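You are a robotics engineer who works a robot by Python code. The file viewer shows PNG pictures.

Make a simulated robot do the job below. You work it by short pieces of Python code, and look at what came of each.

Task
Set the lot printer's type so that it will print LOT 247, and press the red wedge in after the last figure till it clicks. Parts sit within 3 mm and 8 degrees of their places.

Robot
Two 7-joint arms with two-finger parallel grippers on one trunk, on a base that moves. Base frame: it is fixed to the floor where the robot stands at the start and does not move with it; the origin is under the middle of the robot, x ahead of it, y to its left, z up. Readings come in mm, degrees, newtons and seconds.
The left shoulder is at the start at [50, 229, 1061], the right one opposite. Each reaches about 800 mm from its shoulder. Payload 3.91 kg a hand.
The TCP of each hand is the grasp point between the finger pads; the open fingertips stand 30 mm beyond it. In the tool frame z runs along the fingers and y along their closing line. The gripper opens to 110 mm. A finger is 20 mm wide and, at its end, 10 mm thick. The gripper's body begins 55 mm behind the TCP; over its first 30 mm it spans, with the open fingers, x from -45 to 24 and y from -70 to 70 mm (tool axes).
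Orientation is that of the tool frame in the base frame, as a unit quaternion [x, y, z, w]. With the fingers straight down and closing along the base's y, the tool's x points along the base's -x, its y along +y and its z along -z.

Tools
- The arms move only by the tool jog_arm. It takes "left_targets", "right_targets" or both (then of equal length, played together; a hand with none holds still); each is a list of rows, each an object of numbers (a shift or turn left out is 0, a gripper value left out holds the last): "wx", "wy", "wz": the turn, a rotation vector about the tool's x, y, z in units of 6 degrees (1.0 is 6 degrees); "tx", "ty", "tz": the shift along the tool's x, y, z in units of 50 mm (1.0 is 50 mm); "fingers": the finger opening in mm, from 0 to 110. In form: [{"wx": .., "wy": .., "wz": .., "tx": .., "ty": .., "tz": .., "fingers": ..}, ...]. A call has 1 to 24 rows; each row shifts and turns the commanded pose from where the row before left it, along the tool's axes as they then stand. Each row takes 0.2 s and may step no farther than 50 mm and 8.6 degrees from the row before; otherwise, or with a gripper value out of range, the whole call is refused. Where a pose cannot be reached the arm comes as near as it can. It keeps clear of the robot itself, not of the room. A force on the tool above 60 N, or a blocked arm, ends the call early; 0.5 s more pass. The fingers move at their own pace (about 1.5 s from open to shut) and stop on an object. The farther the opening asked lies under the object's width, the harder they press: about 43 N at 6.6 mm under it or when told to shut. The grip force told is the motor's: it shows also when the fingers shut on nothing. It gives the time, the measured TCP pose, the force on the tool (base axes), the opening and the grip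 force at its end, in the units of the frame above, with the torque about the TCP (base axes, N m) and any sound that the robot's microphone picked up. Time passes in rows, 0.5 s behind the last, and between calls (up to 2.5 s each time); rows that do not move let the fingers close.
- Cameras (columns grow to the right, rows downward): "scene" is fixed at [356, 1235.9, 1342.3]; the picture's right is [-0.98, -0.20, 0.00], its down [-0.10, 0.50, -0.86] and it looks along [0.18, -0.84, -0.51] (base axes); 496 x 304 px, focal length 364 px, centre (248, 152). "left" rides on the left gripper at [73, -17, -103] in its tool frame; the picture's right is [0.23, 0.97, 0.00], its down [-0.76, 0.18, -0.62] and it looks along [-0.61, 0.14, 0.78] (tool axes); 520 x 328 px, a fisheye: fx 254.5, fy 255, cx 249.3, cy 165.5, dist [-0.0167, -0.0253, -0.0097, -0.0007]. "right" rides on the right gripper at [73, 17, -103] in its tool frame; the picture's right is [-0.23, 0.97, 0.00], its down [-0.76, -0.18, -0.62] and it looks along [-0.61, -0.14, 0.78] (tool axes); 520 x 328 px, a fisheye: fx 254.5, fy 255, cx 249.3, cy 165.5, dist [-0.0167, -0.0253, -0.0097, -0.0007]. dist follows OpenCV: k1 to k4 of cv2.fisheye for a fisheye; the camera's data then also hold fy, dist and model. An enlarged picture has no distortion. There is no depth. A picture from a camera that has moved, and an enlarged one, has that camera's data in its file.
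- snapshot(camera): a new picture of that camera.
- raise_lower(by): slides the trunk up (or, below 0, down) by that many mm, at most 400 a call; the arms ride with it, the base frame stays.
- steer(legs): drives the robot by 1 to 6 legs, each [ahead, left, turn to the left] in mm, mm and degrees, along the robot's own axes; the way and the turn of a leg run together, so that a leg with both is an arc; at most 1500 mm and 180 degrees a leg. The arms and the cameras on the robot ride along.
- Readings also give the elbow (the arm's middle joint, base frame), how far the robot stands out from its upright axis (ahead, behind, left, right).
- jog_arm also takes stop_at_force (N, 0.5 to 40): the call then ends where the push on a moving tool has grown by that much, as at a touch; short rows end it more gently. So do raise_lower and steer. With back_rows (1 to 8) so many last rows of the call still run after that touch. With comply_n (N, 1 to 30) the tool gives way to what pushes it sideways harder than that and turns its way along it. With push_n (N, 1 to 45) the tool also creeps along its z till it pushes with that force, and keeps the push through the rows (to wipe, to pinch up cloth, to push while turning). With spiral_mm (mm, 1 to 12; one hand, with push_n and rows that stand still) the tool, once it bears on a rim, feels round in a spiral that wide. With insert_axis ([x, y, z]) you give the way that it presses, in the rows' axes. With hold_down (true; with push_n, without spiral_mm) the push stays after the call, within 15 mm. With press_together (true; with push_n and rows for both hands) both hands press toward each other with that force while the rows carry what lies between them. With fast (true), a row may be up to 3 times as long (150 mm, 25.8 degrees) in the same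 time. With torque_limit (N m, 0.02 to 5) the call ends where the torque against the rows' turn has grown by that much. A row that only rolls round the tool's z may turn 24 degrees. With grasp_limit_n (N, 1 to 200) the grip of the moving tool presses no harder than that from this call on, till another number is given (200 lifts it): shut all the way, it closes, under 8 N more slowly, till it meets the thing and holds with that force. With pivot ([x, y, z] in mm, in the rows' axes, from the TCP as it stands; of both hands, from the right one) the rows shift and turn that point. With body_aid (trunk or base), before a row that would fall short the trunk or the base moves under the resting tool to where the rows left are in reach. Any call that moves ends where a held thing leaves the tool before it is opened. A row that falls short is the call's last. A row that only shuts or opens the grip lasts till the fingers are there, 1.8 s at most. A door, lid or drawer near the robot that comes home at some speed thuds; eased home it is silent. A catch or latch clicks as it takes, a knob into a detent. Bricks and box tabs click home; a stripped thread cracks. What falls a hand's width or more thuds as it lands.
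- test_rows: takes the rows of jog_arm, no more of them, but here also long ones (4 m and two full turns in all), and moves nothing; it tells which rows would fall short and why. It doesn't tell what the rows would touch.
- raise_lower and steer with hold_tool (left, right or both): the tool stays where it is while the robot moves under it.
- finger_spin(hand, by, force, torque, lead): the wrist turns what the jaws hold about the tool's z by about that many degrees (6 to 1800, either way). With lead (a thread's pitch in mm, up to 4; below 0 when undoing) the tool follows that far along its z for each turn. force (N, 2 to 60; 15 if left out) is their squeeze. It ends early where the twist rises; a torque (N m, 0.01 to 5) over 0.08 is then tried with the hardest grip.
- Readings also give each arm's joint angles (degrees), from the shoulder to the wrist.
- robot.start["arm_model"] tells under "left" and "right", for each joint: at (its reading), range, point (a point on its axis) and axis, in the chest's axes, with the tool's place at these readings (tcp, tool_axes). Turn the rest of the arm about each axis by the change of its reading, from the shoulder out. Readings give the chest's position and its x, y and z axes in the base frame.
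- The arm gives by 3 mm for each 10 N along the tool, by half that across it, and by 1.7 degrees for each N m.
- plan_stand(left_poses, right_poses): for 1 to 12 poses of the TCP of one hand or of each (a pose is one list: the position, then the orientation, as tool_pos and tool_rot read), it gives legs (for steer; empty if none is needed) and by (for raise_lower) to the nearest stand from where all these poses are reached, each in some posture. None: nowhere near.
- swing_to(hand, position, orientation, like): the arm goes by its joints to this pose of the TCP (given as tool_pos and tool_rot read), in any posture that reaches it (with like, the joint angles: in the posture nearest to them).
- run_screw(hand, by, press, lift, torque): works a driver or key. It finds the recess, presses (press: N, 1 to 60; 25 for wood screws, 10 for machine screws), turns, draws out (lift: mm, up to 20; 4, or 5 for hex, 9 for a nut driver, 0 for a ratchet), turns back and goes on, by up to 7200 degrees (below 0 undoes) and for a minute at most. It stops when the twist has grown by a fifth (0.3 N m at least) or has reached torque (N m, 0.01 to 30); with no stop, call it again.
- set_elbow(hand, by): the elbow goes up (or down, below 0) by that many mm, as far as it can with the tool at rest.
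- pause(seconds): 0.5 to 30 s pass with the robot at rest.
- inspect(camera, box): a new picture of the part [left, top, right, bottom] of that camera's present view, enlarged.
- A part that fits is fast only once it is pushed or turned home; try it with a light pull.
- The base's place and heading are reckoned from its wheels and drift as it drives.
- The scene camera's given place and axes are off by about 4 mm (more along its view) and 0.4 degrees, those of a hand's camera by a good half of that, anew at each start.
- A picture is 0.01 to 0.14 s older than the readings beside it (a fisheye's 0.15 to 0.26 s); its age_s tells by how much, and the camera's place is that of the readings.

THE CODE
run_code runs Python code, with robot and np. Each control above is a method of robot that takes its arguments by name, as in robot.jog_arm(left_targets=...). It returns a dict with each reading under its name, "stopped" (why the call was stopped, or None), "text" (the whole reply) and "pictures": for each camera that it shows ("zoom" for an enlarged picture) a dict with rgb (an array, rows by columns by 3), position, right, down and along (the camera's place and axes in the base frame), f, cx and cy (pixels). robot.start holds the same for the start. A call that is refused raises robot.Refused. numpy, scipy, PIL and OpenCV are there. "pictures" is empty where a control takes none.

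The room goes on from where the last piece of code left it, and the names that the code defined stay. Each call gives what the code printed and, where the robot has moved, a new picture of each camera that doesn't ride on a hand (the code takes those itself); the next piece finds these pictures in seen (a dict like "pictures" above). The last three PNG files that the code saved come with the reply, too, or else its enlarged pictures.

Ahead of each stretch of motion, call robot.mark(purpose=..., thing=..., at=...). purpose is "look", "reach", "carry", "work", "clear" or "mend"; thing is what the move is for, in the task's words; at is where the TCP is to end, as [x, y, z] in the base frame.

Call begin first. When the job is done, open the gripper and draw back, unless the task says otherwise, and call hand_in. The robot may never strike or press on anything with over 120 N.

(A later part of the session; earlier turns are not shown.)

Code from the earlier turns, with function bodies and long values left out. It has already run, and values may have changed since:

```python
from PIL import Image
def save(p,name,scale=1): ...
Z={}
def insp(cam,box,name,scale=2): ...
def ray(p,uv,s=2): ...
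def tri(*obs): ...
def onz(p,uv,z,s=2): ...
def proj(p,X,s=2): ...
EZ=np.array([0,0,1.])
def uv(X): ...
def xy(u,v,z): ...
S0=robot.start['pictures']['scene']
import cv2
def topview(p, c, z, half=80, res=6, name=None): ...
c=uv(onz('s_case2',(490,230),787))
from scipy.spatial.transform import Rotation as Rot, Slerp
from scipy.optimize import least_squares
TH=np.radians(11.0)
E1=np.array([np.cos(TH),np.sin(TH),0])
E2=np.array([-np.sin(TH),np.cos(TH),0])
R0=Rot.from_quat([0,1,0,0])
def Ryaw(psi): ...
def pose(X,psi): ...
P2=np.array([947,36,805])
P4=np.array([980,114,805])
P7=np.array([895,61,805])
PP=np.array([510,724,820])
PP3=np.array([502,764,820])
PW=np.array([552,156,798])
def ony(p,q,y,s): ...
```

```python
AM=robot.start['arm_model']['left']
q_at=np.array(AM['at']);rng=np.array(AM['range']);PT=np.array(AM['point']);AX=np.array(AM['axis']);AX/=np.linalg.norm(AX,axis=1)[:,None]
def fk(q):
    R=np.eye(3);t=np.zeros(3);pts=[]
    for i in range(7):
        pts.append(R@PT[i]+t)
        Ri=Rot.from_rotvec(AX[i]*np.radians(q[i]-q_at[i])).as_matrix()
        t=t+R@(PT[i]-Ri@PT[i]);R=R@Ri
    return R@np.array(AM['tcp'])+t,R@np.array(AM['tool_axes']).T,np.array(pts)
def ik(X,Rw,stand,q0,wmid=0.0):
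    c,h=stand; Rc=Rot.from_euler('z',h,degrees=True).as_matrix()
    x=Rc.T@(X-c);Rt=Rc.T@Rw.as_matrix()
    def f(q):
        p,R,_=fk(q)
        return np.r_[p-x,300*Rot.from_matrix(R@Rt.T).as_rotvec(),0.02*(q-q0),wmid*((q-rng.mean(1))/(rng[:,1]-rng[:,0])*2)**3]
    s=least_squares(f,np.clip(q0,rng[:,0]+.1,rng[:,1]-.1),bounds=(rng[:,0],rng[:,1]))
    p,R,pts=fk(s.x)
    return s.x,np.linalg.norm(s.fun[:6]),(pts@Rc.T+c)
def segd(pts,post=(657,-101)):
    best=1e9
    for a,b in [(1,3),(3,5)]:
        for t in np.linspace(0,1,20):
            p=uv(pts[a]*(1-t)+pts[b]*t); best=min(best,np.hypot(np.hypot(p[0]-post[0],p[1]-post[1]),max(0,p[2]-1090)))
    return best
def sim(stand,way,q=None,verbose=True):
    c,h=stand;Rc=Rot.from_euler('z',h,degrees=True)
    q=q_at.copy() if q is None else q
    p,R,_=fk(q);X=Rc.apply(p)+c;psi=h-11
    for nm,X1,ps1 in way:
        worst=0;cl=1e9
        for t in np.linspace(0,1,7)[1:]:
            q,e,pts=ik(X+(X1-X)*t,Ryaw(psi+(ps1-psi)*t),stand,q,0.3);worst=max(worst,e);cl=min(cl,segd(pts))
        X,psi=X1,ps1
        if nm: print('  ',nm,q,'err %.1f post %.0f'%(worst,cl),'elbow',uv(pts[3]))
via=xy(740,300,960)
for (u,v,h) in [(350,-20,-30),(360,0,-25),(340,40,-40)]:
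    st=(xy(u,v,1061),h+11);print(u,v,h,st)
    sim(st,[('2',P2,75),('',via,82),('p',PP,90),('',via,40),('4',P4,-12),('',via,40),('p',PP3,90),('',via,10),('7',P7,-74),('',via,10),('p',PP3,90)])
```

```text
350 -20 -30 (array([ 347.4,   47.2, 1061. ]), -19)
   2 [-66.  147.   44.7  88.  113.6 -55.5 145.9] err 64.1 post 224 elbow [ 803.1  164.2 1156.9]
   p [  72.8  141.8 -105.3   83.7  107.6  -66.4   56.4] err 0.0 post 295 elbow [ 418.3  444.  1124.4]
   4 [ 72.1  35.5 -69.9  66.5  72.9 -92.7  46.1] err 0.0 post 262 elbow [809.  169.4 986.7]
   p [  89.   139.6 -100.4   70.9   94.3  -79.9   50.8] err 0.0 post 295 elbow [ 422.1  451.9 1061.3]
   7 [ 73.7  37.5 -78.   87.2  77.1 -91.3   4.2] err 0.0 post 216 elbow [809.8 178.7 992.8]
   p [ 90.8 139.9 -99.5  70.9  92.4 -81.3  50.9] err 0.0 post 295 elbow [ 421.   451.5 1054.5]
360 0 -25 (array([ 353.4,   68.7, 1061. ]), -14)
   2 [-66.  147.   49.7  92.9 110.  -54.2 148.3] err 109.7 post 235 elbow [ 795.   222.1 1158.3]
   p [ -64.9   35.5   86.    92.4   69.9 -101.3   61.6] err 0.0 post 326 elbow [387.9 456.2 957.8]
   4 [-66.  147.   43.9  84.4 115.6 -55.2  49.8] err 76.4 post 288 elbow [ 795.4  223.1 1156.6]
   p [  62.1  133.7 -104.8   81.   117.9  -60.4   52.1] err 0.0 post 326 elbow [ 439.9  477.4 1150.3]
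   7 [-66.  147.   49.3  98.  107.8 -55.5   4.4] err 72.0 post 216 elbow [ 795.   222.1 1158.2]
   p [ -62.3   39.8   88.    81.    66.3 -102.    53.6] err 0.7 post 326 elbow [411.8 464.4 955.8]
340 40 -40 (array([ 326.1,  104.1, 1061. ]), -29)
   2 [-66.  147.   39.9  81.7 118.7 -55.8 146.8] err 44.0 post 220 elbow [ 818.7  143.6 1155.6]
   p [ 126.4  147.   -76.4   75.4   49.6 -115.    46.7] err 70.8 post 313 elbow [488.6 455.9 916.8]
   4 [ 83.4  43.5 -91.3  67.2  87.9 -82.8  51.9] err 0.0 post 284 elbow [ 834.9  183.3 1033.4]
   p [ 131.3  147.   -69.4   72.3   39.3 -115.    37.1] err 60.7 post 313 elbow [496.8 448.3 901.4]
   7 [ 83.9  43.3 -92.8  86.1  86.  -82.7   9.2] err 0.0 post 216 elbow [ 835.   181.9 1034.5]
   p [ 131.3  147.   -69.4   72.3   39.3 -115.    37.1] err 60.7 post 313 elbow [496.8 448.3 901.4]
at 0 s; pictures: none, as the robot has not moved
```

```python
print('wall floor line',uv(onz('s_rob',(830,569),0,3)),uv(onz('s_rob',(1480,582),0,3)),uv(onz('l_under',(0,238),0)),uv(onz('l_under',(150,465),0)))
def marg(q): return np.minimum(q-rng[:,0],rng[:,1]-q)
qT=np.array([72,36,-70,66,73,-92,46.]);qP=np.array([-40,40,70,80,60,-100,50.])
res=[]
for z in (1061,1130,1200):
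  for h in (-5,-11,-20,-30):
    for u in (370,400):
      for v in (-60,-10,40):
        st=(xy(u,v,z),h+11);out=[]
        for X,ps,q0 in [(P2,75,qT+[0,0,0,0,0,0,90]),(P4,-12,qT),(PP3,90,qP),(PP+[0,0,80],90,qP)]:
            q,e,pts=ik(X,Ryaw(ps),st,q0,3);out.append((e,marg(q)[:6].min(),segd(pts),q))
        res.append((min(o[1] for o in out),z,h,u,v,max(o[0] for o in out),min(o[2] for o in out),out[1][3],out[2][3]))
res.sort(key=lambda r:-r[0])
for r in res[:25]: print(np.array(r[:7]),r[7],r[8])
```

```text
wall floor line [ 433.4 -656.     0. ] [-872.7 -630.1    0. ] [  48.3 -794.8    0. ] [ 533.2 -656.5    0. ]
[  16.5 1200.   -11.   370.   -60.     0.2  164.9] [ 66.9  -0.8 -76.1  23.7  67.8 -74.4  23.7] [-27.2  54.4  51.5  53.8  54.2 -85.5  42.7]
[  15.  1200.   -11.   400.   -60.     0.   199.9] [ 65.    8.4 -80.3  44.5  68.4 -76.5  35.6] [-30.8  50.3  58.2  57.8  51.7 -87.4  40.5]
[  13.6 1200.   -20.   370.   -60.     0.   205.1] [ 64.   20.4 -78.1  49.3  69.8 -76.1  36.8] [-34.2  47.4  72.5  50.7  46.  -87.9  34.9]
[  13.1 1200.   -30.   370.   -60.     0.   219.6] [ 60.3  38.6 -77.   65.7  71.4 -75.2  44.9] [-42.2  43.2  90.4  42.   42.  -86.6  26.5]
[  12.9 1200.   -20.   400.   -60.     0.   225.7] [ 62.9  25.1 -80.1  61.1  69.3 -76.6  44.4] [-36.6  43.7  76.9  54.1  45.  -89.2  32.7]
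[  12.8 1200.   -30.   400.   -60.     0.   226.5] [ 59.1  41.8 -78.3  74.8  70.2 -75.2  51.2] [-44.1  39.5  93.1  45.   42.2 -87.5  24.5]
[  12.5 1200.    -5.   400.   -60.     0.2  171.1] [ 66.3  -5.7 -79.   26.9  67.4 -74.9  26.3] [-25.2  56.4  42.7  58.2  57.8 -84.6  45.4]
[  12.2 1200.   -20.   370.   -10.     0.   193.8] [ 65.5   9.8 -77.2  36.8  68.8 -75.7  34.9] [-37.6  38.5  70.9  69.7  47.6 -92.   44.5]
[  11.6 1200.   -20.   400.   -10.     0.   220.8] [ 64.2  15.7 -80.   51.4  68.8 -76.7  44. ] [-39.4  34.7  74.6  72.4  46.9 -92.9  41.8]
[  11.4 1200.   -30.   370.   -10.     0.   226.6] [ 62.3  30.  -77.4  57.6  70.6 -75.9  45.4] [-42.2  31.8  86.5  64.2  44.  -92.4  36.4]
[  11.2 1200.   -30.   400.   -10.     0.   242.9] [ 61.2  33.4 -79.   67.5  69.8 -76.1  52.3] [-43.8  28.4  89.   66.3  44.3 -92.8  33.9]
[  11.1 1200.   -11.   400.   -10.     0.1  180.2] [ 66.2  -3.9 -78.8  28.3  67.4 -75.1  31.8] [-35.3  42.8  59.   74.8  51.4 -90.8  49.3]
[  11.1 1130.    -5.   370.   -60.     0.5  157. ] [ 74.4  -9.6 -76.8  18.   70.3 -80.1  20.5] [-29.   63.8  45.4  62.4  63.7 -90.8  51. ]
[  10.8 1200.   -20.   400.    40.     0.1  202.3] [ 65.6   4.2 -78.8  36.5  68.  -75.9  40.7] [-41.6  27.9  71.8  86.6  48.  -94.9  49.7]
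[  10.5 1200.   -30.   370.    40.     0.   216.9] [ 64.2  19.9 -76.9  46.   69.7 -76.   43.8] [-43.4  23.8  82.6  80.1  46.2 -94.9  44.8]
[  10.4 1200.   -30.   400.    40.     0.   237.7] [ 63.   24.1 -79.1  57.6  69.3 -76.6  51.7] [-44.6  20.2  85.2  81.9  46.3 -95.2  41.9]
[   9.3 1130.    -5.   400.   -60.     0.   196.6] [ 73.    1.5 -82.8  42.8  73.6 -82.1  34.3] [-33.   59.1  53.5  66.4  60.1 -93.5  48.7]
[   8.  1130.   -11.   370.   -60.     0.   191.6] [ 73.1   7.4 -80.7  41.   73.7 -81.9  32.4] [-34.5  56.5  61.5  62.4  56.  -94.9  46. ]
[   6.8 1130.   -11.   400.   -60.     0.   217.9] [ 72.6  13.3 -83.6  55.3  74.8 -82.3  41.1] [-37.4  52.4  67.2  66.   54.1 -96.7  43.6]
[   6.8 1130.   -11.   370.   -10.     0.3  166.6] [ 74.1  -6.4 -77.5  21.8  70.9 -80.6  27. ] [-39.2  50.   62.5  78.8  57.4 -97.7  55.4]
[   6.8 1200.   -20.   370.    40.     6.9  152.5] [ 68.6  -7.4 -72.    9.6  65.9 -72.1  25.4] [-40.1  31.9  68.4  84.2  48.6 -94.2  52.8]
[   5.8 1130.   -11.   400.   -10.     0.   207.5] [ 73.    3.1 -82.6  43.6  73.6 -82.1  39.6] [-41.5  45.8  67.   81.9  56.2 -99.2  52.8]
[   5.6 1130.   -20.   370.   -60.     0.   221.2] [ 71.7  25.4 -81.8  59.4  75.7 -81.9  41.8] [-40.2  48.5  80.3  59.7  47.8 -97.9  38.1]
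[   5.3 1130.   -30.   370.   -60.     0.   221.5] [ 68.9  43.2 -80.5  73.9  76.7 -80.9  48.5] [-47.   42.6  97.3  52.4  42.2 -97.5  29.5]
[   5.3 1130.   -30.   400.   -60.     0.1  223. ] [ 68.2  46.1 -81.5  82.5  76.  -80.8  54.4] [-49.   39.   99.3  54.8  43.2 -98.   27.6]
at 0 s; pictures: none, as the robot has not moved
```

```python
last=dict(robot.start)
def cur(h='left'): return np.array(last[h+'_tool_pos'],float),Rot.from_quat(last[h+'_tool_rot'])
def rows_from(X,R,poses):
    rows=[]
    for p in poses:
        X1,R1=p[0],p[1]
        t=R.inv().apply(np.asarray(X1,float)-X)/50; w=np.degrees((R.inv()*R1).as_rotvec())/6
        r=dict(tx=float(t[0]),ty=float(t[1]),tz=float(t[2]),wx=float(w[0]),wy=float(w[1]),wz=float(w[2]))
        if len(p)>2 and p[2] is not None: r['fingers']=float(p[2])
        rows.append(r);X,R=np.asarray(X1,float),R1
    return rows
stA=(xy(360,-30,1181),-25+11)
def tolocal(X,R,st):
    Rc=Rot.from_euler('z',st[1],degrees=True)
    return Rc.inv().apply(X-st[0])+np.array(last['chest position']),Rc.inv()*R
way=[(xy(870,-40,1050),25),(P2+[0,0,75],75),(P2,75),(P2+[0,0,105],75),(xy(850,150,910),80),(xy(740,330,910),85),(xy(650,470,900),90),(PP,90),(xy(650,470,900),80),(xy(740,330,910),55),(xy(850,150,910),25),(P4+[0,0,75],-12),(P4,-12)]
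r=robot.test_rows(left_targets=rows_from(*cur(),[tolocal(X,Ryaw(p),stA) for X,p in way]));print(r['text'])
X,R=cur('right');r=robot.test_rows(right_targets=rows_from(X,R,[([340,-320,1025],R)]));print(r['text'])
q1,e,pts=ik(P2+[0,0,90],Ryaw(75),stA,qT+[0,0,0,0,0,0,90],3);print(q1,e)
Rc=Rot.from_euler('z',stA[1],degrees=True)
for t in np.linspace(0,1,11):
    p,R,pts=fk(q_at+(q1-q_at)*t);print(uv(Rc.apply(p)+stA[0]),uv(Rc.apply(R[:,2]))*100,uv(Rc.apply(pts[5])+stA[0]),round(segd(Rc.apply(pts)+stA[0])))
q=q1
for X,p in way[2:]:
    q,e,pts=ik(X,Ryaw(p),stA,q,3);print(uv(X),q,round(e,1),uv(pts[3]))
```

```text
left hand would fall short: row 2, 3, 4, 5 (row 2: joint 1, 2 at its end (1 is at the shoulder); short by 137.0 mm and 32.0 degrees; another posture of the arm reaches the last pose; with body_aid the robot looks for a place from which the rows are in reach)
every row is in reach
[ 75.5  21.8 -82.3  64.4  76.9 -86.2 142.2] 0.022374187699029924
[ 805.3   74.1 1220.8] [   0.1    0.  -100. ] [ 805.2   74.1 1410.8] 314
[ 850.9  141.3 1214.9] [  4.1 -14.1 -98.9] [ 843.1  168.1 1402.9] 314
[ 883.8  198.7 1182.1] [  5.7 -26.2 -96.4] [ 873.   248.4 1365.2] 314
[ 908.   231.5 1126.9] [  4.  -36.1 -93.2] [ 900.3  300.  1303.9] 314
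[ 926.4  231.1 1059.9] [ -0.8 -43.5 -90. ] [ 927.9  313.8 1231. ] 314
[939.4 197.2 994.1] [ -8.3 -47.5 -87.6] [ 955.1  287.4 1160.6] 314
[946.1 137.1 939.8] [-16.6 -46.7 -86.8] [ 977.6  225.9 1104.8] 314
[946.1  62.5 902.6] [-23.1 -40.6 -88.4] [ 989.9  139.7 1070.6] 313
[941.2 -14.5 883.5] [-24.4 -29.4 -92.4] [ 987.5   41.4 1059.1] 301
[936.2 -85.  881. ] [-17.3 -14.9 -97.4] [ 968.9  -56.6 1066. ] 276
[ 936.5 -145.4  895. ] [  -0.   -0. -100.] [ 936.4 -145.3 1085. ] 230
[ 936.5 -145.4  805. ] [ 66.2  17.2 -80.8  54.5  70.3 -78.4 137.5] 0.0 [ 784.5  105.3 1062. ]
[ 936.5 -145.4  910. ] [ 78.8  22.4 -85.6  65.4  80.5 -85.8 143. ] 0.0 [ 806.   124.4 1125.3]
[850. 150. 910.] [ 67.4  79.8 -80.9 116.   80.6 -80.  141.7] 0.0 [ 692.8  400.3 1155.5]
[740. 330. 910.] [ 55.3 119.8 -87.  127.6  86.6 -58.1 119.2] 0.0 [ 518.8  456.5 1259.6]
[650. 470. 900.] [  45.2  135.2 -102.3  115.7  106.6  -37.8   83.6] 0.0 [ 465.   429.9 1323.5]
[638.8 613.4 820. ] [  79.1  125.7 -126.3   75.5  112.   -49.    54.4] 0.0 [ 461.4  463.7 1201.1]
[650. 470. 900.] [  43.6  135.  -101.9  115.7  107.7  -36.7   73. ] 0.0 [ 469.5  428.8 1326.8]
[740. 330. 910.] [ 42.4 120.6 -79.3 127.6  89.5 -51.4  89.5] 0.0 [ 535.7  446.3 1287.4]
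[850. 150. 910.] [ 60.6  79.5 -73.3 116.   79.9 -81.2  86.5] 0.0 [ 691.4  400.7 1149.1]
[983.7 -75.1 880. ] [ 75.5  29.2 -84.5  61.1  79.7 -82.5  44.9] 0.0 [ 805.1  162.9 1112.8]
[983.7 -75.1 805. ] [ 68.   24.8 -83.5  52.   75.8 -75.6  40.9] 0.0 [ 793.7  143.8 1074.6]
at 0 s; pictures: scene
```

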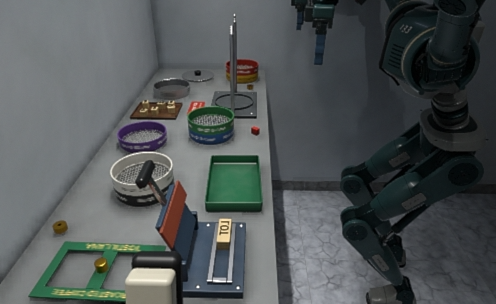

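```python
def do(r,show=True):
    last.update({k:v for k,v in r.items() if k!='pictures'})
    if show: print(r['text'])
    return r
def ease(n): t=np.arange(1,n+1)/n; return (1-np.cos(np.pi*t))/2
X,R=cur('right');T=np.array([340,-320,1025.])
robot.mark(purpose='clear',thing='side wall',at=list(map(float,T)))
do(robot.jog_arm(right_targets=rows_from(X,R,[(X+(T-X)*s,R) for s in ease(6)])),False)
print(last['stopped'],last['right_tool_pos'],last['right_elbow'],last['stands out'])
robot.mark(purpose='reach',thing='figure 2',at=list(map(float,xy(805,74,1220))))
do(robot.raise_lower(by=float(1181-last['chest position'][2])),False)
print(last['stopped'],last['chest position'],last['stands out'])
if last['stands out'][3]<575: do(robot.steer(legs=[[352,85,-14]]))
```

```text
None [339.4, -319.7, 1026.4] [91.4, -490.9, 1221.6] [407.0, 295.0, 529.0, 567.0]
None [-0.3, -0.3, 1182.4] [407.0, 295.0, 530.0, 567.0]
time_s: 10.2
left_tool_pos: [717.8, 240.8, 1220.7]
left_tool_rot: [0.107, 0.994, 0.0, 0.0]
left_contact_force: [0.6, 0.1, -0.8]
left_torque: [0.01, -0.01, 0.01]
left_gripper_width: 110.2
left_grip_force: 0.0
left_joint angles: [-13.3, 131.1, 36.9, 108.5, 133.5, -92.3, 37.9]
left_elbow: [516.6, 462.3, 1383.7]
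right_tool_pos: [570.6, -343.7, 1147.3]
right_tool_rot: [0.107, 0.994, 0.001, 0.001]
right_contact_force: [-0.4, -0.4, 0.3]
right_torque: [-0.04, 0.02, -0.03]
right_gripper_width: 110.1
right_grip_force: 0.3
right_joint angles: [-9.0, 120.2, 25.6, 119.6, 123.1, -87.3, 38.2]
right_elbow: [293.0, -460.0, 1340.3]
trunk travel left (down, up): [-401.0, 102.0]
robot x, y, heading: [306.6, 43.1, -12.3]
stands out: [407.0, 295.0, 530.0, 567.0]
chest position: [306.8, 41.0, 1181.2]
chest axes: [[0.9767, -0.2147, 0.0], [0.2147, 0.9767, 0.0], [0.0, 0.0, 1.0]]
stops so far: 1
stopped in leg 1: the robot was blocked (the scanner: something stands in the base's way); the commanded pose is now the measured one
at 10 s; pictures: scene
```

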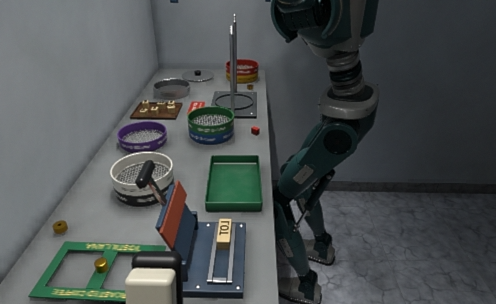

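```python
for z in (1181,):
  for h in (-32,-36,-40):
    st=(np.array([306.6,43.1,z]),h+11);print(z,h)
    q=q1.copy()
    for X,p in way[2:8]+[(PP3,90)]+way[8:]:
        q,e,pts=ik(X,Ryaw(p),st,q,3);print('  ',uv(X),q,round(e,1),uv(pts[3]),round(segd(pts)))
```

```text
1181 -32
   [ 936.5 -145.4  805. ] [ 67.1  20.5 -78.5  43.8  72.8 -76.8 130.1] 0.0 [ 754.4   82.2 1069.3] 191
   [ 936.5 -145.4  910. ] [ 78.4  27.  -83.1  56.5  80.5 -85.6 136.3] 0.0 [ 775.5  107.3 1126.2] 214
   [850. 150. 910.] [ 65.4  84.3 -78.9 109.3  83.2 -78.2 137.4] 0.0 [ 675.4  386.5 1163.7] 317
   [740. 330. 910.] [ 54.9 121.6 -88.1 121.9  90.8 -56.5 117.4] 0.0 [ 517.8  447.1 1265.4] 325
   [650. 470. 900.] [  46.6  136.  -104.9  111.7  110.8  -38.2   83.1] 0.0 [ 462.5  428.5 1321.3] 325
   [638.8 613.4 820. ] [  84.4  129.3 -127.4   71.1  110.2  -52.6   55.7] 0.0 [ 449.2  461.2 1186.9] 325
   [638.6 654.2 820. ] [ 100.4  130.3 -124.2   56.5   99.2  -64.5   48.2] 0.0 [ 448.9  458.  1136.2] 325
   [650. 470. 900.] [  50.8  136.8 -105.6  111.7  107.3  -41.3   74.8] 0.0 [ 450.   432.6 1311.3] 325
   [740. 330. 910.] [ 46.3 122.  -83.5 121.9  93.4 -51.8  87.1] 0.0 [ 529.   439.  1284.4] 325
   [850. 150. 910.] [ 58.8  84.2 -71.8 109.3  82.8 -78.9  82.3] 0.0 [ 674.7  386.8 1160.2] 317
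   [983.7 -75.1 880. ] [ 75.1  32.3 -81.4  50.   80.  -82.3  37.5] 0.0 [ 775.9  137.7 1113.6] 248
   [983.7 -75.1 805. ] [ 67.7  26.3 -78.7  38.6  76.6 -75.2  32.1] 0.0 [ 762.6  111.8 1076.1] 226
1181 -36
   [ 936.5 -145.4  805. ] [ 65.7  28.6 -78.1  52.   73.2 -76.9 134. ] 0.0 [ 770.3   94.2 1068.8] 204
   [ 936.5 -145.4  910. ] [ 77.8  34.6 -83.   63.2  81.  -85.4 139.3] 0.0 [ 789.2  115.5 1127. ] 223
   [850. 150. 910.] [ 62.5  91.3 -78.3 111.9  84.5 -75.1 137.4] 0.0 [ 677.2  383.1 1178.9] 310
   [740. 330. 910.] [ 52.6 127.4 -91.4 122.4  93.1 -51.6 114.7] 0.0 [ 525.1  429.4 1285.3] 310
   [650. 470. 900.] [  45.4  138.9 -110.3  110.5  116.9  -34.7   76.6] 0.1 [ 480.7  411.4 1331.4] 310
   [638.8 613.4 820. ] [  85.4  133.8 -128.8   68.5  111.8  -53.    52.2] 0.0 [ 457.4  449.1 1184.7] 310
   [638.6 654.2 820. ] [ 100.6  134.4 -123.2   53.    99.9  -65.2   44.6] 0.0 [ 460.2  445.6 1132.8] 310
   [650. 470. 900.] [  47.   139.4 -110.4  110.5  115.2  -35.9   67.6] 0.0 [ 475.5  413.2 1328.1] 310
   [740. 330. 910.] [ 42.3 127.5 -86.8 122.4  97.  -45.2  83.9] 0.0 [ 542.6  416.3 1309.7] 310
   [850. 150. 910.] [ 50.6  91.4 -66.6 111.9  84.7 -74.8  82.4] 0.0 [ 677.5  382.9 1180.3] 310
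   [983.7 -75.1 880. ] [ 73.4  40.2 -80.   57.1  79.8 -82.4  40.5] 0.0 [ 787.2  148.4 1113.1] 251
   [983.7 -75.1 805. ] [ 66.1  35.  -78.7  47.4  77.4 -74.9  36.2] 0.0 [ 776.8  126.8 1077.3] 234
1181 -40
   [ 936.5 -145.4  805. ] [ 64.   36.2 -77.4  58.7  73.7 -76.6 137.2] 0.0 [ 783.8  102.7 1070.1] 215
   [ 936.5 -145.4  910. ] [ 76.7  41.9 -82.4  69.1  81.3 -85.3 141.8] 0.0 [ 800.7  121.6 1127.7] 230
   [850. 150. 910.] [ 60.3  98.3 -79.1 114.2  86.1 -71.4 136.9] 0.0 [ 678.3  377.1 1196.9] 294
   [740. 330. 910.] [ 48.5 132.5 -94.6 122.5  96.7 -45.4 111.1] 0.0 [ 537.8  406.9 1308.8] 294
   [650. 470. 900.] [  45.5  141.6 -116.   108.9  123.   -32.4   69.8] 0.1 [ 496.2  395.5 1337.4] 294
   [638.8 613.4 820. ] [  86.2  137.8 -130.3   65.3  114.2  -53.4   48.3] 0.0 [ 467.5  436.5 1182.5] 294
   [638.6 654.2 820. ] [ 101.1  137.9 -122.3   48.5  100.6  -66.    40.7] 0.0 [ 473.6  432.5 1128.5] 294
   [650. 470. 900.] [  46.   141.8 -116.   108.9  122.3  -32.8   60.3] 0.1 [ 494.2  396.2 1336.3] 294
   [740. 330. 910.] [ 37.2 132.1 -90.7 122.5 102.2 -37.7  79.1] 0.0 [ 561.5  388.6 1334.7] 294
   [850. 150. 910.] [ 41.2  99.3 -62.3 114.2  88.  -68.3  82.1] 0.0 [ 682.   373.  1211.8] 294
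   [983.7 -75.1 880. ] [ 71.2  47.7 -78.1  63.1  79.8 -82.4  42.8] 0.0 [ 796.4  156.1 1113.1] 250
   [983.7 -75.1 805. ] [ 64.1  42.8 -77.9  54.3  77.9 -74.4  39.2] 0.0 [ 788.2  137.  1079.7] 236
at 10 s; pictures: none, as the robot has not moved
```

```python
robot.mark(purpose='reach',thing='figure 2',at=[752.,146.,1220.])
do(robot.steer(legs=[[0,0,-12.7]]))
def stand(): 
    a=np.array(last['chest axes']); return (np.array(last['chest position']),np.degrees(np.arctan2(a[0][1],a[0][0])))
st=stand();Rc=Rot.from_euler('z',st[1],degrees=True)
H0=xy(905,-110,925)
q1,e,pts=ik(H0,Ryaw(75),st,np.array([76,40,-80,75,80,-86,140.]),0);print(q1,e)
qn=np.array(last['left_joint angles'])
for t in np.linspace(0,1,11):
    p,R,pts=fk(qn+(q1-qn)*t);print(uv(Rc.apply(p)+st[0]),uv(Rc.apply(pts[5])+st[0]),round(segd(Rc.apply(pts)+st[0])))
```

```text
time_s: 13.1
left_tool_pos: [732.6, 208.4, 1220.7]
left_tool_rot: [0.146, 0.989, 0.0, 0.001]
left_contact_force: [1.2, -0.3, 0.1]
left_torque: [-0.02, 0.0, 0.0]
left_gripper_width: 110.2
left_grip_force: 0.0
left_joint angles: [-13.3, 131.1, 36.9, 108.5, 133.5, -92.3, 37.9]
left_elbow: [544.9, 444.9, 1385.5]
right_tool_pos: [540.3, -362.6, 1146.8]
right_tool_rot: [0.146, 0.989, 0.0, 0.0]
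right_contact_force: [-0.6, 0.4, 0.2]
right_torque: [-0.03, -0.02, -0.01]
right_gripper_width: 110.1
right_grip_force: 0.0
right_joint angles: [-9.0, 120.2, 25.6, 119.6, 123.1, -87.3, 38.2]
right_elbow: [254.8, -454.0, 1340.5]
the trunk leant on something, up to 7 N
trunk travel left (down, up): [-401.0, 102.0]
robot x, y, heading: [307.7, 41.3, -16.7]
stands out: [407.0, 295.0, 529.0, 567.0]
chest position: [306.5, 40.8, 1181.2]
chest axes: [[0.9574, -0.2887, 0.0003], [0.2887, 0.9574, 0.0003], [-0.0004, -0.0002, 1.0]]
stops so far: 2
stopped in leg 1: the robot was blocked (the scanner: something stands in the base's way); the commanded pose is now the measured one
[ 77.9  30.1 -81.3  69.   79.3 -88.6 141.1] 0.0019818962078464977
[ 758.5   63.9 1220.4] [ 758.4   63.9 1410.4] 340
[ 803.7  127.1 1216.8] [ 796.9  151.4 1405.1] 340
[ 836.9  182.  1189.1] [ 827.6  227.3 1373.4] 340
[ 861.5  215.5 1141. ] [ 855.2  278.3 1320.2] 340
[ 880.2  219.7 1081.6] [ 882.4  295.8 1255.7] 340
[ 893.9  193.9 1021.9] [ 908.7  277.1 1192.1] 340
[902.2 143.6 971.4] [ 930.8  226.  1140.2] 340
[904.9  78.7 935.7] [ 944.2  150.9 1107. ] 338
[903.6   9.9 916.2] [ 944.8   62.9 1094. ] 319
[902.  -54.4 912.7] [ 931.2  -26.9 1098.4] 265
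[ 905. -110.  925.] [ 904.9 -110.  1115. ] 217
at 13 s; pictures: scene
```

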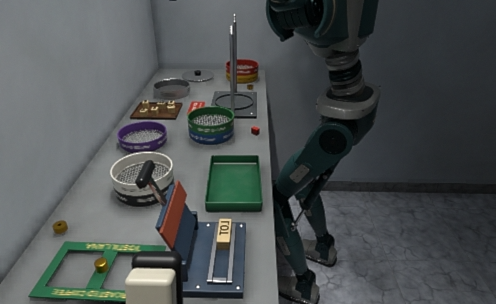

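```python
insp('scene',[230,60,420,300],'s_legs',3)
insp('left',[100,0,400,140],'l_legs',2)
insp('right',[250,0,500,140],'r_legs',2)
do(robot.pause(seconds=0.5));
```

```text
s_legs (304, 496, 3) {'position': array([ 356. , 1236. , 1342.3]), 'right': array([-1. , -0.2,  0. ]), 'down': array([-0.1,  0.5, -0.9]), 'along': array([ 0.2, -0.8, -0.5]), 'f': 460.4, 'cx': 181.9, 'cy': 116.5, 'age_s': 0.106}
l_legs (520, 520, 3) {'position': array([ 656.4,  212.6, 1324. ]), 'right': array([0.1, 1. , 0. ]), 'down': array([ 0.8, -0. ,  0.6]), 'along': array([ 0.6, -0. , -0.8]), 'f': 300.4, 'cx': 258.0, 'cy': 418.4, 'age_s': 0.187}
r_legs (520, 520, 3) {'position': array([ 475.4, -325.1, 1248.6]), 'right': array([ 0.5,  0.9, -0. ]), 'down': array([ 0.7, -0.4,  0.6]), 'along': array([ 0.5, -0.3, -0.8]), 'f': 242.8, 'cx': -0.8, 'cy': 520.5, 'age_s': 0.207}
time_s: 13.7
left_tool_pos: [732.6, 208.4, 1220.7]
left_tool_rot: [0.146, 0.989, 0.0, 0.001]
left_contact_force: [0.2, -0.1, 0.1]
left_mean force: [-0.1, -0.26, -0.08]
left_torque: [-0.02, -0.01, 0.0]
left_gripper_width: 110.2
left_grip_force: 0.0
left_joint angles: [-13.3, 131.1, 36.9, 108.5, 133.5, -92.3, 37.9]
left_elbow: [544.9, 444.9, 1385.5]
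right_tool_pos: [540.3, -362.6, 1146.8]
right_tool_rot: [0.146, 0.989, 0.0, 0.0]
right_contact_force: [0.2, -0.2, 0.3]
right_mean force: [-0.07, 0.09, -0.62]
right_torque: [0.01, 0.0, 0.0]
right_gripper_width: 110.1
right_grip_force: 0.1
right_joint angles: [-9.0, 120.3, 25.6, 119.6, 123.1, -87.3, 38.2]
right_elbow: [254.8, -454.0, 1340.5]
the trunk leant on something, up to 8 N
trunk travel left (down, up): [-401.0, 102.0]
robot x, y, heading: [307.7, 41.3, -16.7]
stands out: [407.0, 295.0, 529.0, 567.0]
chest position: [306.5, 40.8, 1181.2]
chest axes: [[0.9574, -0.2887, 0.0003], [0.2887, 0.9574, 0.0003], [-0.0004, -0.0002, 1.0]]
stops so far: 2
at 14 s; pictures: scene, s_legs.png, l_legs.png, r_legs.png
```

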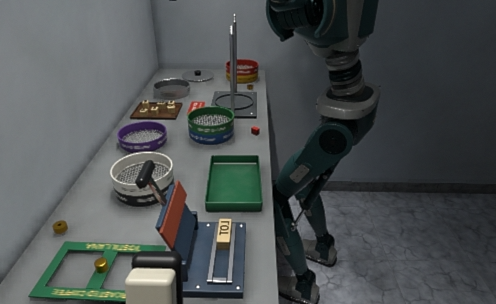

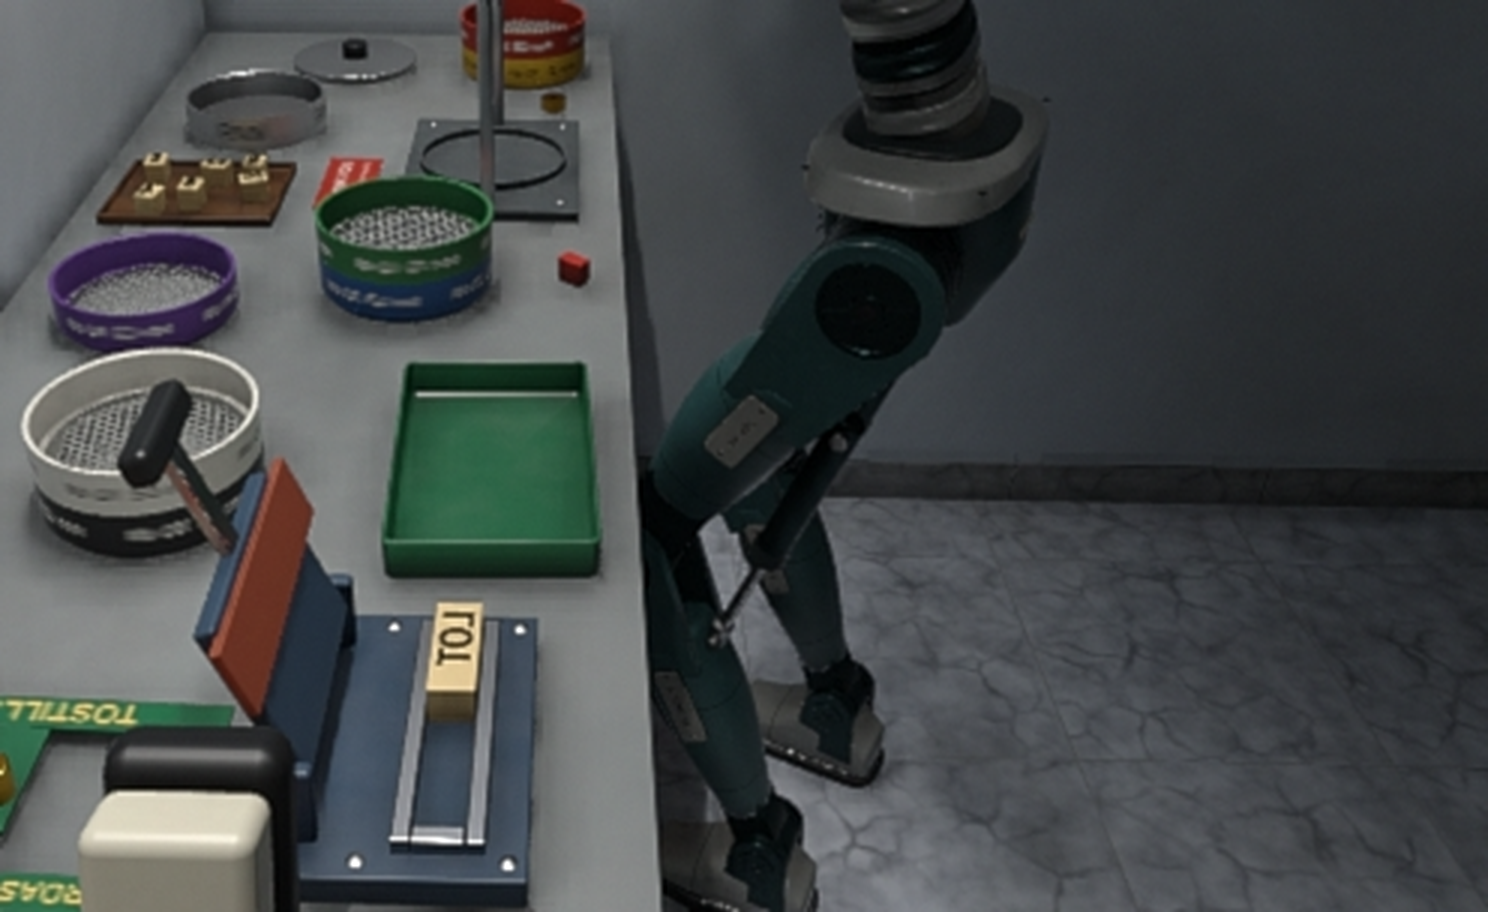

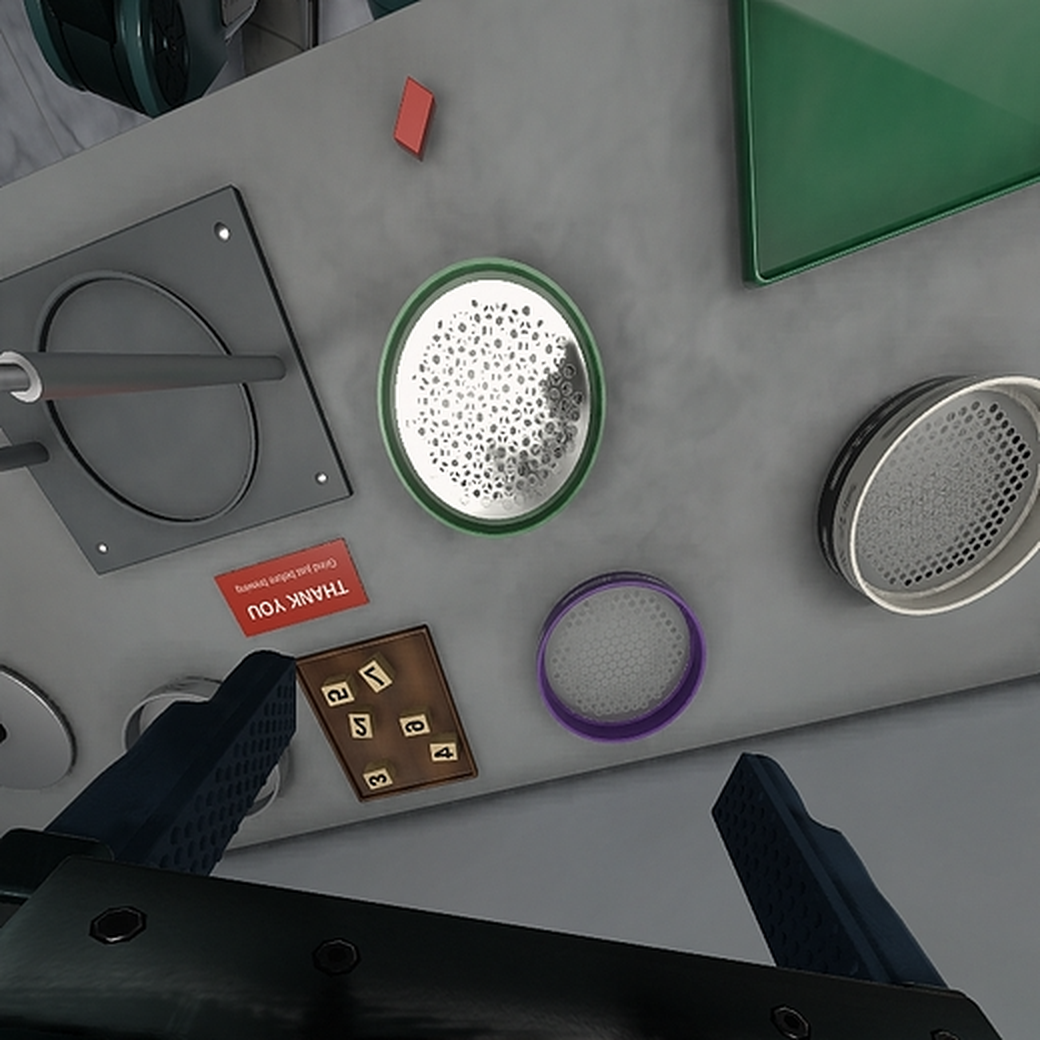

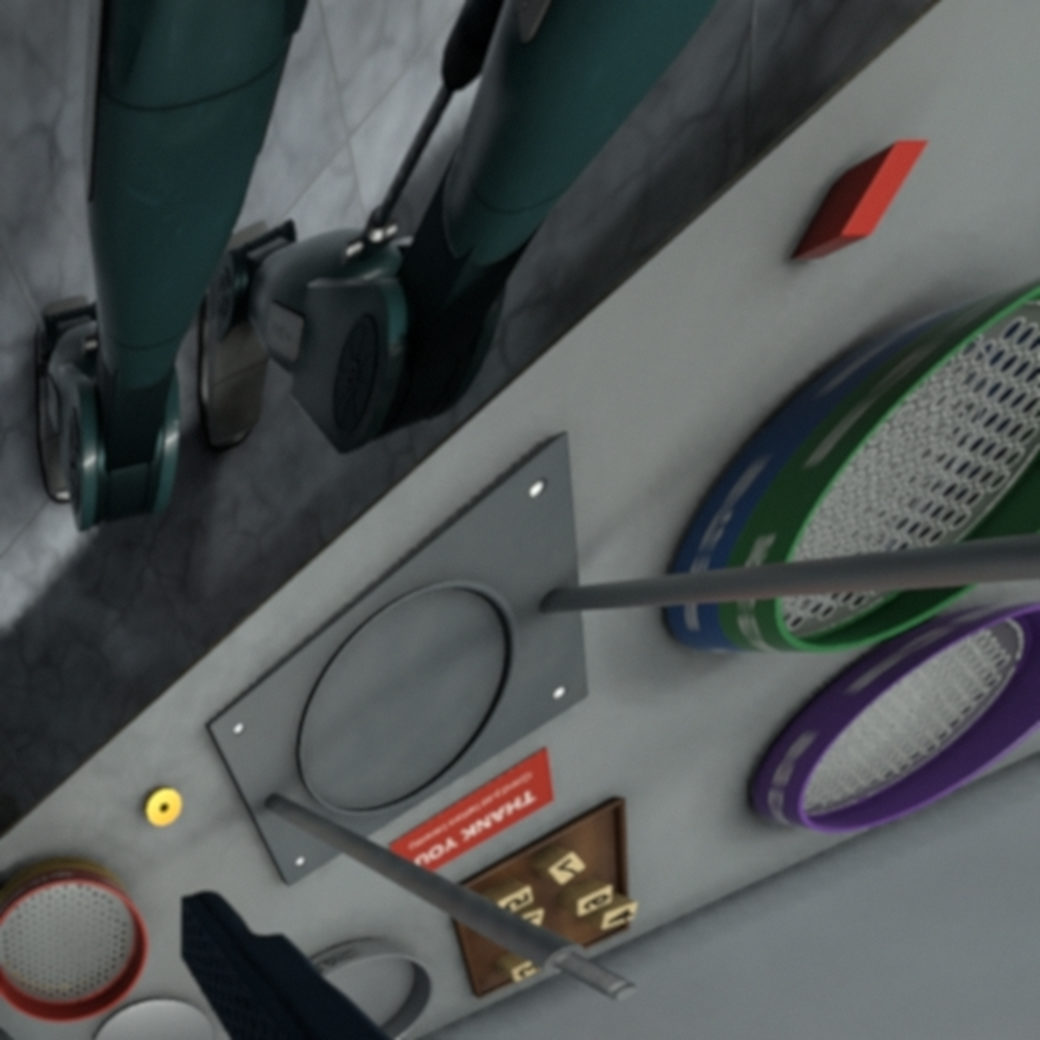

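```python
x,e=tri(('l_legs',(172,50)),('r_legs',(357,370)));print('L knee inner disc',uv(x),e)
x,e=tri(('l_legs',(223,232)),('r_legs',(537,489)));print('screw',uv(x),e)
x,e=tri(('l_legs',(345,539)),('r_legs',(546,748)));print('card',uv(x),e)
print('edge',uv(onz('l_legs',(0,186),757)),uv(onz('l_legs',(420,0),757)),uv(onz('r_legs',(0,838),757)),uv(onz('r_legs',(940,0),757)))
print('wall',uv(onz('l_legs',(230,851),757)),uv(onz('l_legs',(1040,675),757)))
print('post',uv(onz('l_legs',(277,368),770)))
for n,q in {'2':(360,726),'4':(443,752),'7':(375,676)}.items(): print(n,uv(onz('l_legs',q,787)))
def onv(p,q,v,s):
    o,d=ray(p,q,s); return uv(o+d*(v-o@E2)/(d@E2))
for q,v in [((868,308),190),((760,335),110),((700,380),90),((655,455),70),((640,490),50)]: print(q,onv('s_legs',q,v,3))
insp('left',[165,105,245,165],'l_tray0',2);
```

```text
L knee inner disc [ 459.6 -104.3  655.9] [5.2, 5.2]
screw [574.8 -85.8 769.7] [1.0, 1.0]
card [767.5 -90.8 757.1] [0.3, 0.3]
edge [ 518.1 -218.4  757. ] [517.8  70.2 757. ] [ 512.  -500.8  757. ] [515.   89.2 757. ]
wall [1057.8 -377.8  757. ] [1056.2  525.5  757. ]
post [648.2 -86.6 770. ]
2 [ 925.2 -139.8  787. ]
4 [974.3 -69.4 787. ]
7 [ 879.9 -104.6  787. ]
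(868, 308) [344.  190.  812.6]
(760, 335) [413.8 110.  740.9]
(700, 380) [460.6  90.  682. ]
(655, 455) [496.1  70.  585.2]
(640, 490) [507.4  50.  529.1]
l_tray0 (520, 520, 3) {'position': array([ 656.4,  212.6, 1324. ]), 'right': array([0.1, 1. , 0. ]), 'down': array([ 0.8, -0. ,  0.6]), 'along': array([ 0.6, -0. , -0.8]), 'f': 1552.5, 'cx': 546.4, 'cy': 457.2, 'age_s': 0.196}
at 14 s; pictures: l_tray0.png
```

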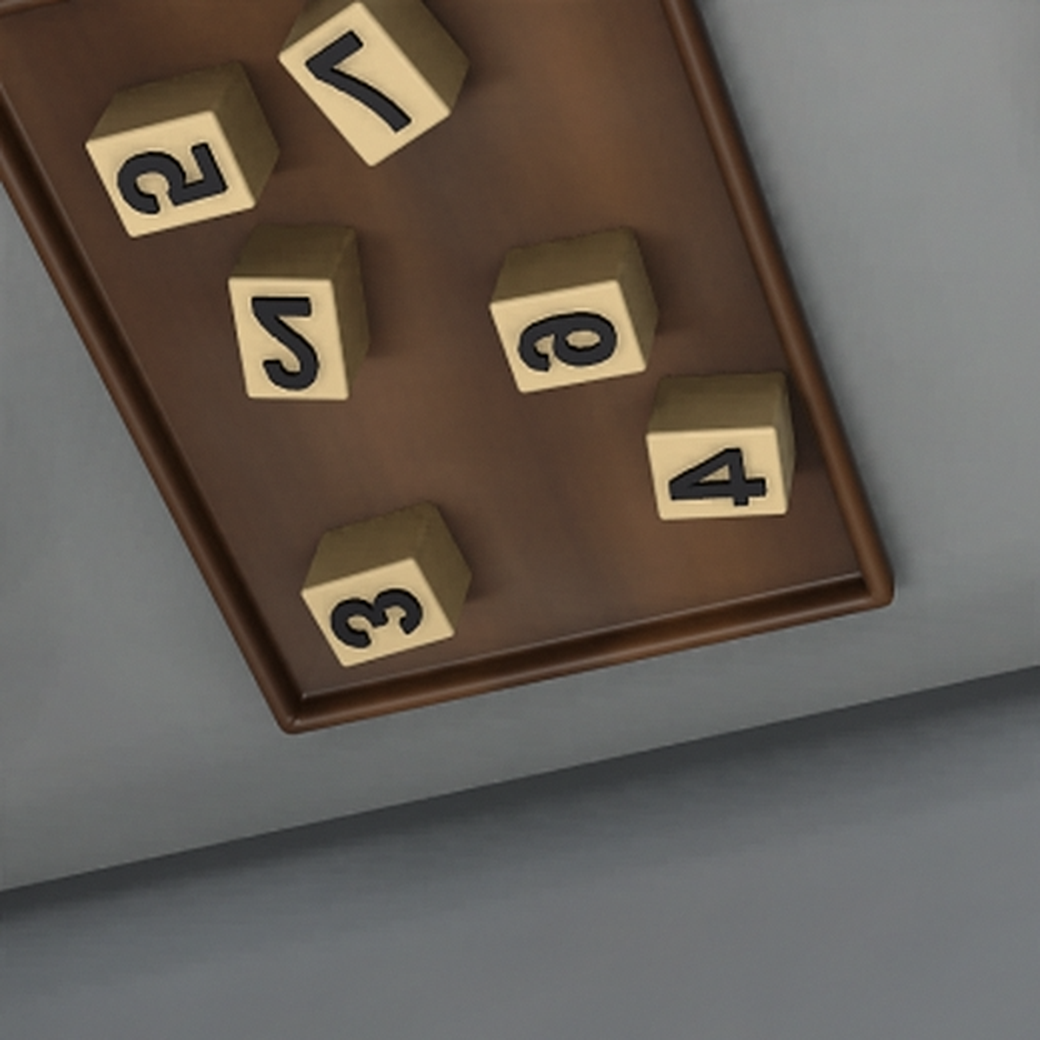

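```python
robot.mark(purpose='mend',thing='touch of the trunk at the bench',at=list(map(float,cur()[0]+xy(-15,-25,0))))
do(robot.steer(legs=[[-2,-29,0]]))
r=do(robot.pause(seconds=0.5),False);print('leant' in r['text'])
```

```text
time_s: 14.9
left_tool_pos: [722.9, 180.6, 1220.6]
left_tool_rot: [0.146, 0.989, 0.0, 0.0]
left_contact_force: [0.4, 0.8, -0.1]
left_torque: [0.01, 0.02, 0.03]
left_gripper_width: 110.2
left_grip_force: 0.0
left_joint angles: [-13.3, 131.1, 36.9, 108.5, 133.5, -92.3, 37.9]
left_elbow: [539.2, 415.6, 1384.4]
right_tool_pos: [530.9, -390.7, 1147.0]
right_tool_rot: [0.146, 0.989, 0.0, 0.0]
right_contact_force: [-0.2, -0.3, 0.2]
right_torque: [0.0, 0.03, 0.02]
right_gripper_width: 110.1
right_grip_force: 0.0
right_joint angles: [-9.0, 120.2, 25.6, 119.6, 123.1, -87.3, 38.2]
right_elbow: [245.9, -486.0, 1340.2]
the trunk leant on something, up to 8 N
trunk travel left (down, up): [-401.0, 102.0]
robot x, y, heading: [295.3, 17.2, -17.0]
stands out: [407.0, 295.0, 529.0, 567.0]
chest position: [296.2, 15.0, 1182.1]
chest axes: [[0.9574, -0.2888, 0.0], [0.2888, 0.9574, 0.0004], [-0.0001, -0.0004, 1.0]]
stops so far: 2
False
at 15 s; pictures: scene
```

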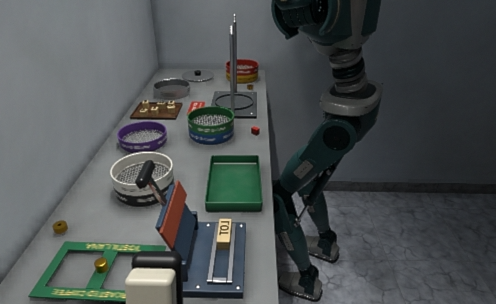

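```python
def fish_uv(X):
    Xt,R=cur(); p=R.inv().apply(np.asarray(X,float)-Xt)-np.array([73,-17,-103.])
    x,y,z=p@np.array([0.228,0.9736,0]),p@np.array([-0.761,0.179,-0.6237]),p@np.array([-0.6075,0.141,0.7817])
    r=np.hypot(x,y);t=np.arctan2(r,z);td=t*(1-0.0167*t**2-0.0253*t**4-0.0097*t**6-0.0007*t**8)
    return np.array([249.3+254.5*td*x/r,165.5+255*td*y/r])
def look(X,half,name):
    c=fish_uv(X);b=[int(max(0,c[0]-half)),int(max(0,c[1]-half)),int(min(520,c[0]+half)),int(min(328,c[1]+half))]
    r=robot.inspect(camera='left',box=b);p=r['pictures']['zoom'];p['tool']=cur();save(p,name+'.png',2);Z[name]=p;print(name,b,round(p['f']));return p
look(xy(930,-110,787),42,'t0')
robot.mark(purpose='reach',thing='figure 2',at=list(map(float,xy(925,-140,805))))
r=do(robot.raise_lower(by=-75),False);print(last['stopped'],'leant' in r['text'],last['chest position'])
st=stand();Rc=Rot.from_euler('z',st[1],degrees=True)
H0=xy(915,-125,905)
q1,e,pts=ik(H0,Ryaw(75),st,np.array([85,25,-83,58,83,-90,140.]),0);print(q1,e)
qn=np.array(last['left_joint angles']);mx=0
for t in np.linspace(0,1,11):
    p,R,pts=fk(qn+(q1-qn)*t);print(uv(Rc.apply(p)+st[0]),uv(Rc.apply(pts[5])+st[0]),round(segd(Rc.apply(pts)+st[0])))
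```

```text
t0 [166, 79, 250, 163] 1447
None False [295.9, 14.9, 1106.6]
[ 85.1  29.8 -83.   63.8  84.2 -92.2 136.4] 0.001238147705588302
[ 742.8   40.2 1147.2] [ 742.5   40.2 1337.2] 297
[ 788.   105.1 1148.3] [ 780.6  131.3 1336.4] 320
[ 821.2  161.8 1124.5] [ 811.1  211.1 1307.7] 320
[ 846.6  196.3 1079.4] [ 839.6  265.1 1256.4] 320
[ 867.4  200.4 1022.9] [ 869.1  284.  1193.5] 320
[884.2 173.4 966.8] [ 899.1  265.1 1132.6] 320
[896.2 121.8 921.1] [ 925.7  212.8 1085.3] 320
[902.7  56.3 891.2] [ 943.7  136.2 1058.6] 316
[905.3 -11.7 878.6] [ 948.5   47.3 1054. ] 299
[908.  -73.6 883. ] [ 938.4  -42.6 1067.9] 253
[ 915. -125.  905.] [ 914.9 -125.  1095. ] 205
at 17 s; pictures: scene, t0.png
```

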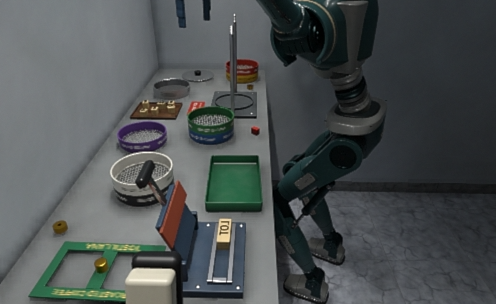

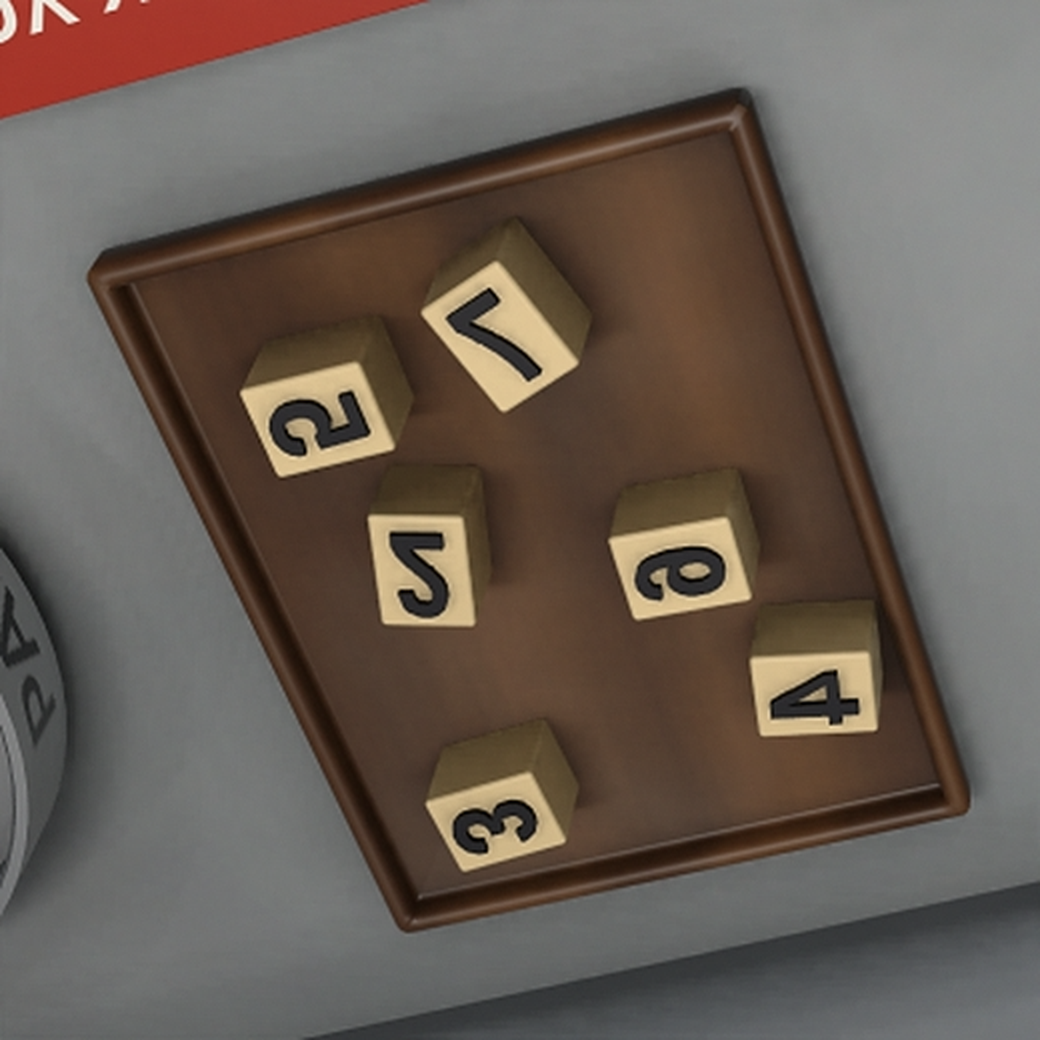

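```python
look(xy(930,-110,787),50,'t1')
H0=xy(915,-125,915)
r=do(robot.swing_to(hand='left',position=list(map(float,H0)),orientation=list(map(float,Ryaw(75).as_quat())),like=list(map(float,q1))))
look(xy(930,-110,787),90,'t2');
```

```text
t1 [153, 87, 253, 187] 1212
time_s: 20.9
left_tool_pos: [922.8, 51.4, 915.1]
left_tool_rot: [-0.682, 0.731, 0.002, -0.001]
left_contact_force: [0.0, -0.5, 0.1]
left_torque: [0.03, 0.01, 0.01]
left_gripper_width: 110.2
left_grip_force: 0.1
left_joint angles: [84.4, 29.5, -79.5, 63.9, 82.3, -94.8, 136.5]
left_elbow: [716.9, 268.3, 1083.5]
right_tool_pos: [529.4, -389.8, 1071.4]
right_tool_rot: [0.146, 0.989, 0.0, 0.0]
right_contact_force: [0.0, -0.6, 0.6]
right_torque: [0.0, 0.01, 0.0]
right_gripper_width: 110.1
right_grip_force: 0.1
right_joint angles: [-9.0, 120.2, 25.6, 119.7, 123.0, -87.2, 38.2]
right_elbow: [245.5, -485.2, 1264.6]
trunk travel left (down, up): [-326.0, 177.0]
robot x, y, heading: [295.2, 17.0, -17.0]
stands out: [659.0, 295.0, 432.0, 567.0]
chest position: [296.1, 14.8, 1107.1]
chest axes: [[0.9574, -0.2888, -0.0001], [0.2888, 0.9574, 0.0001], [0.0, -0.0001, 1.0]]
stops so far: 2
t2 [144, 0, 324, 179] 575
at 21 s; pictures: scene, t1.png, t2.png
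```

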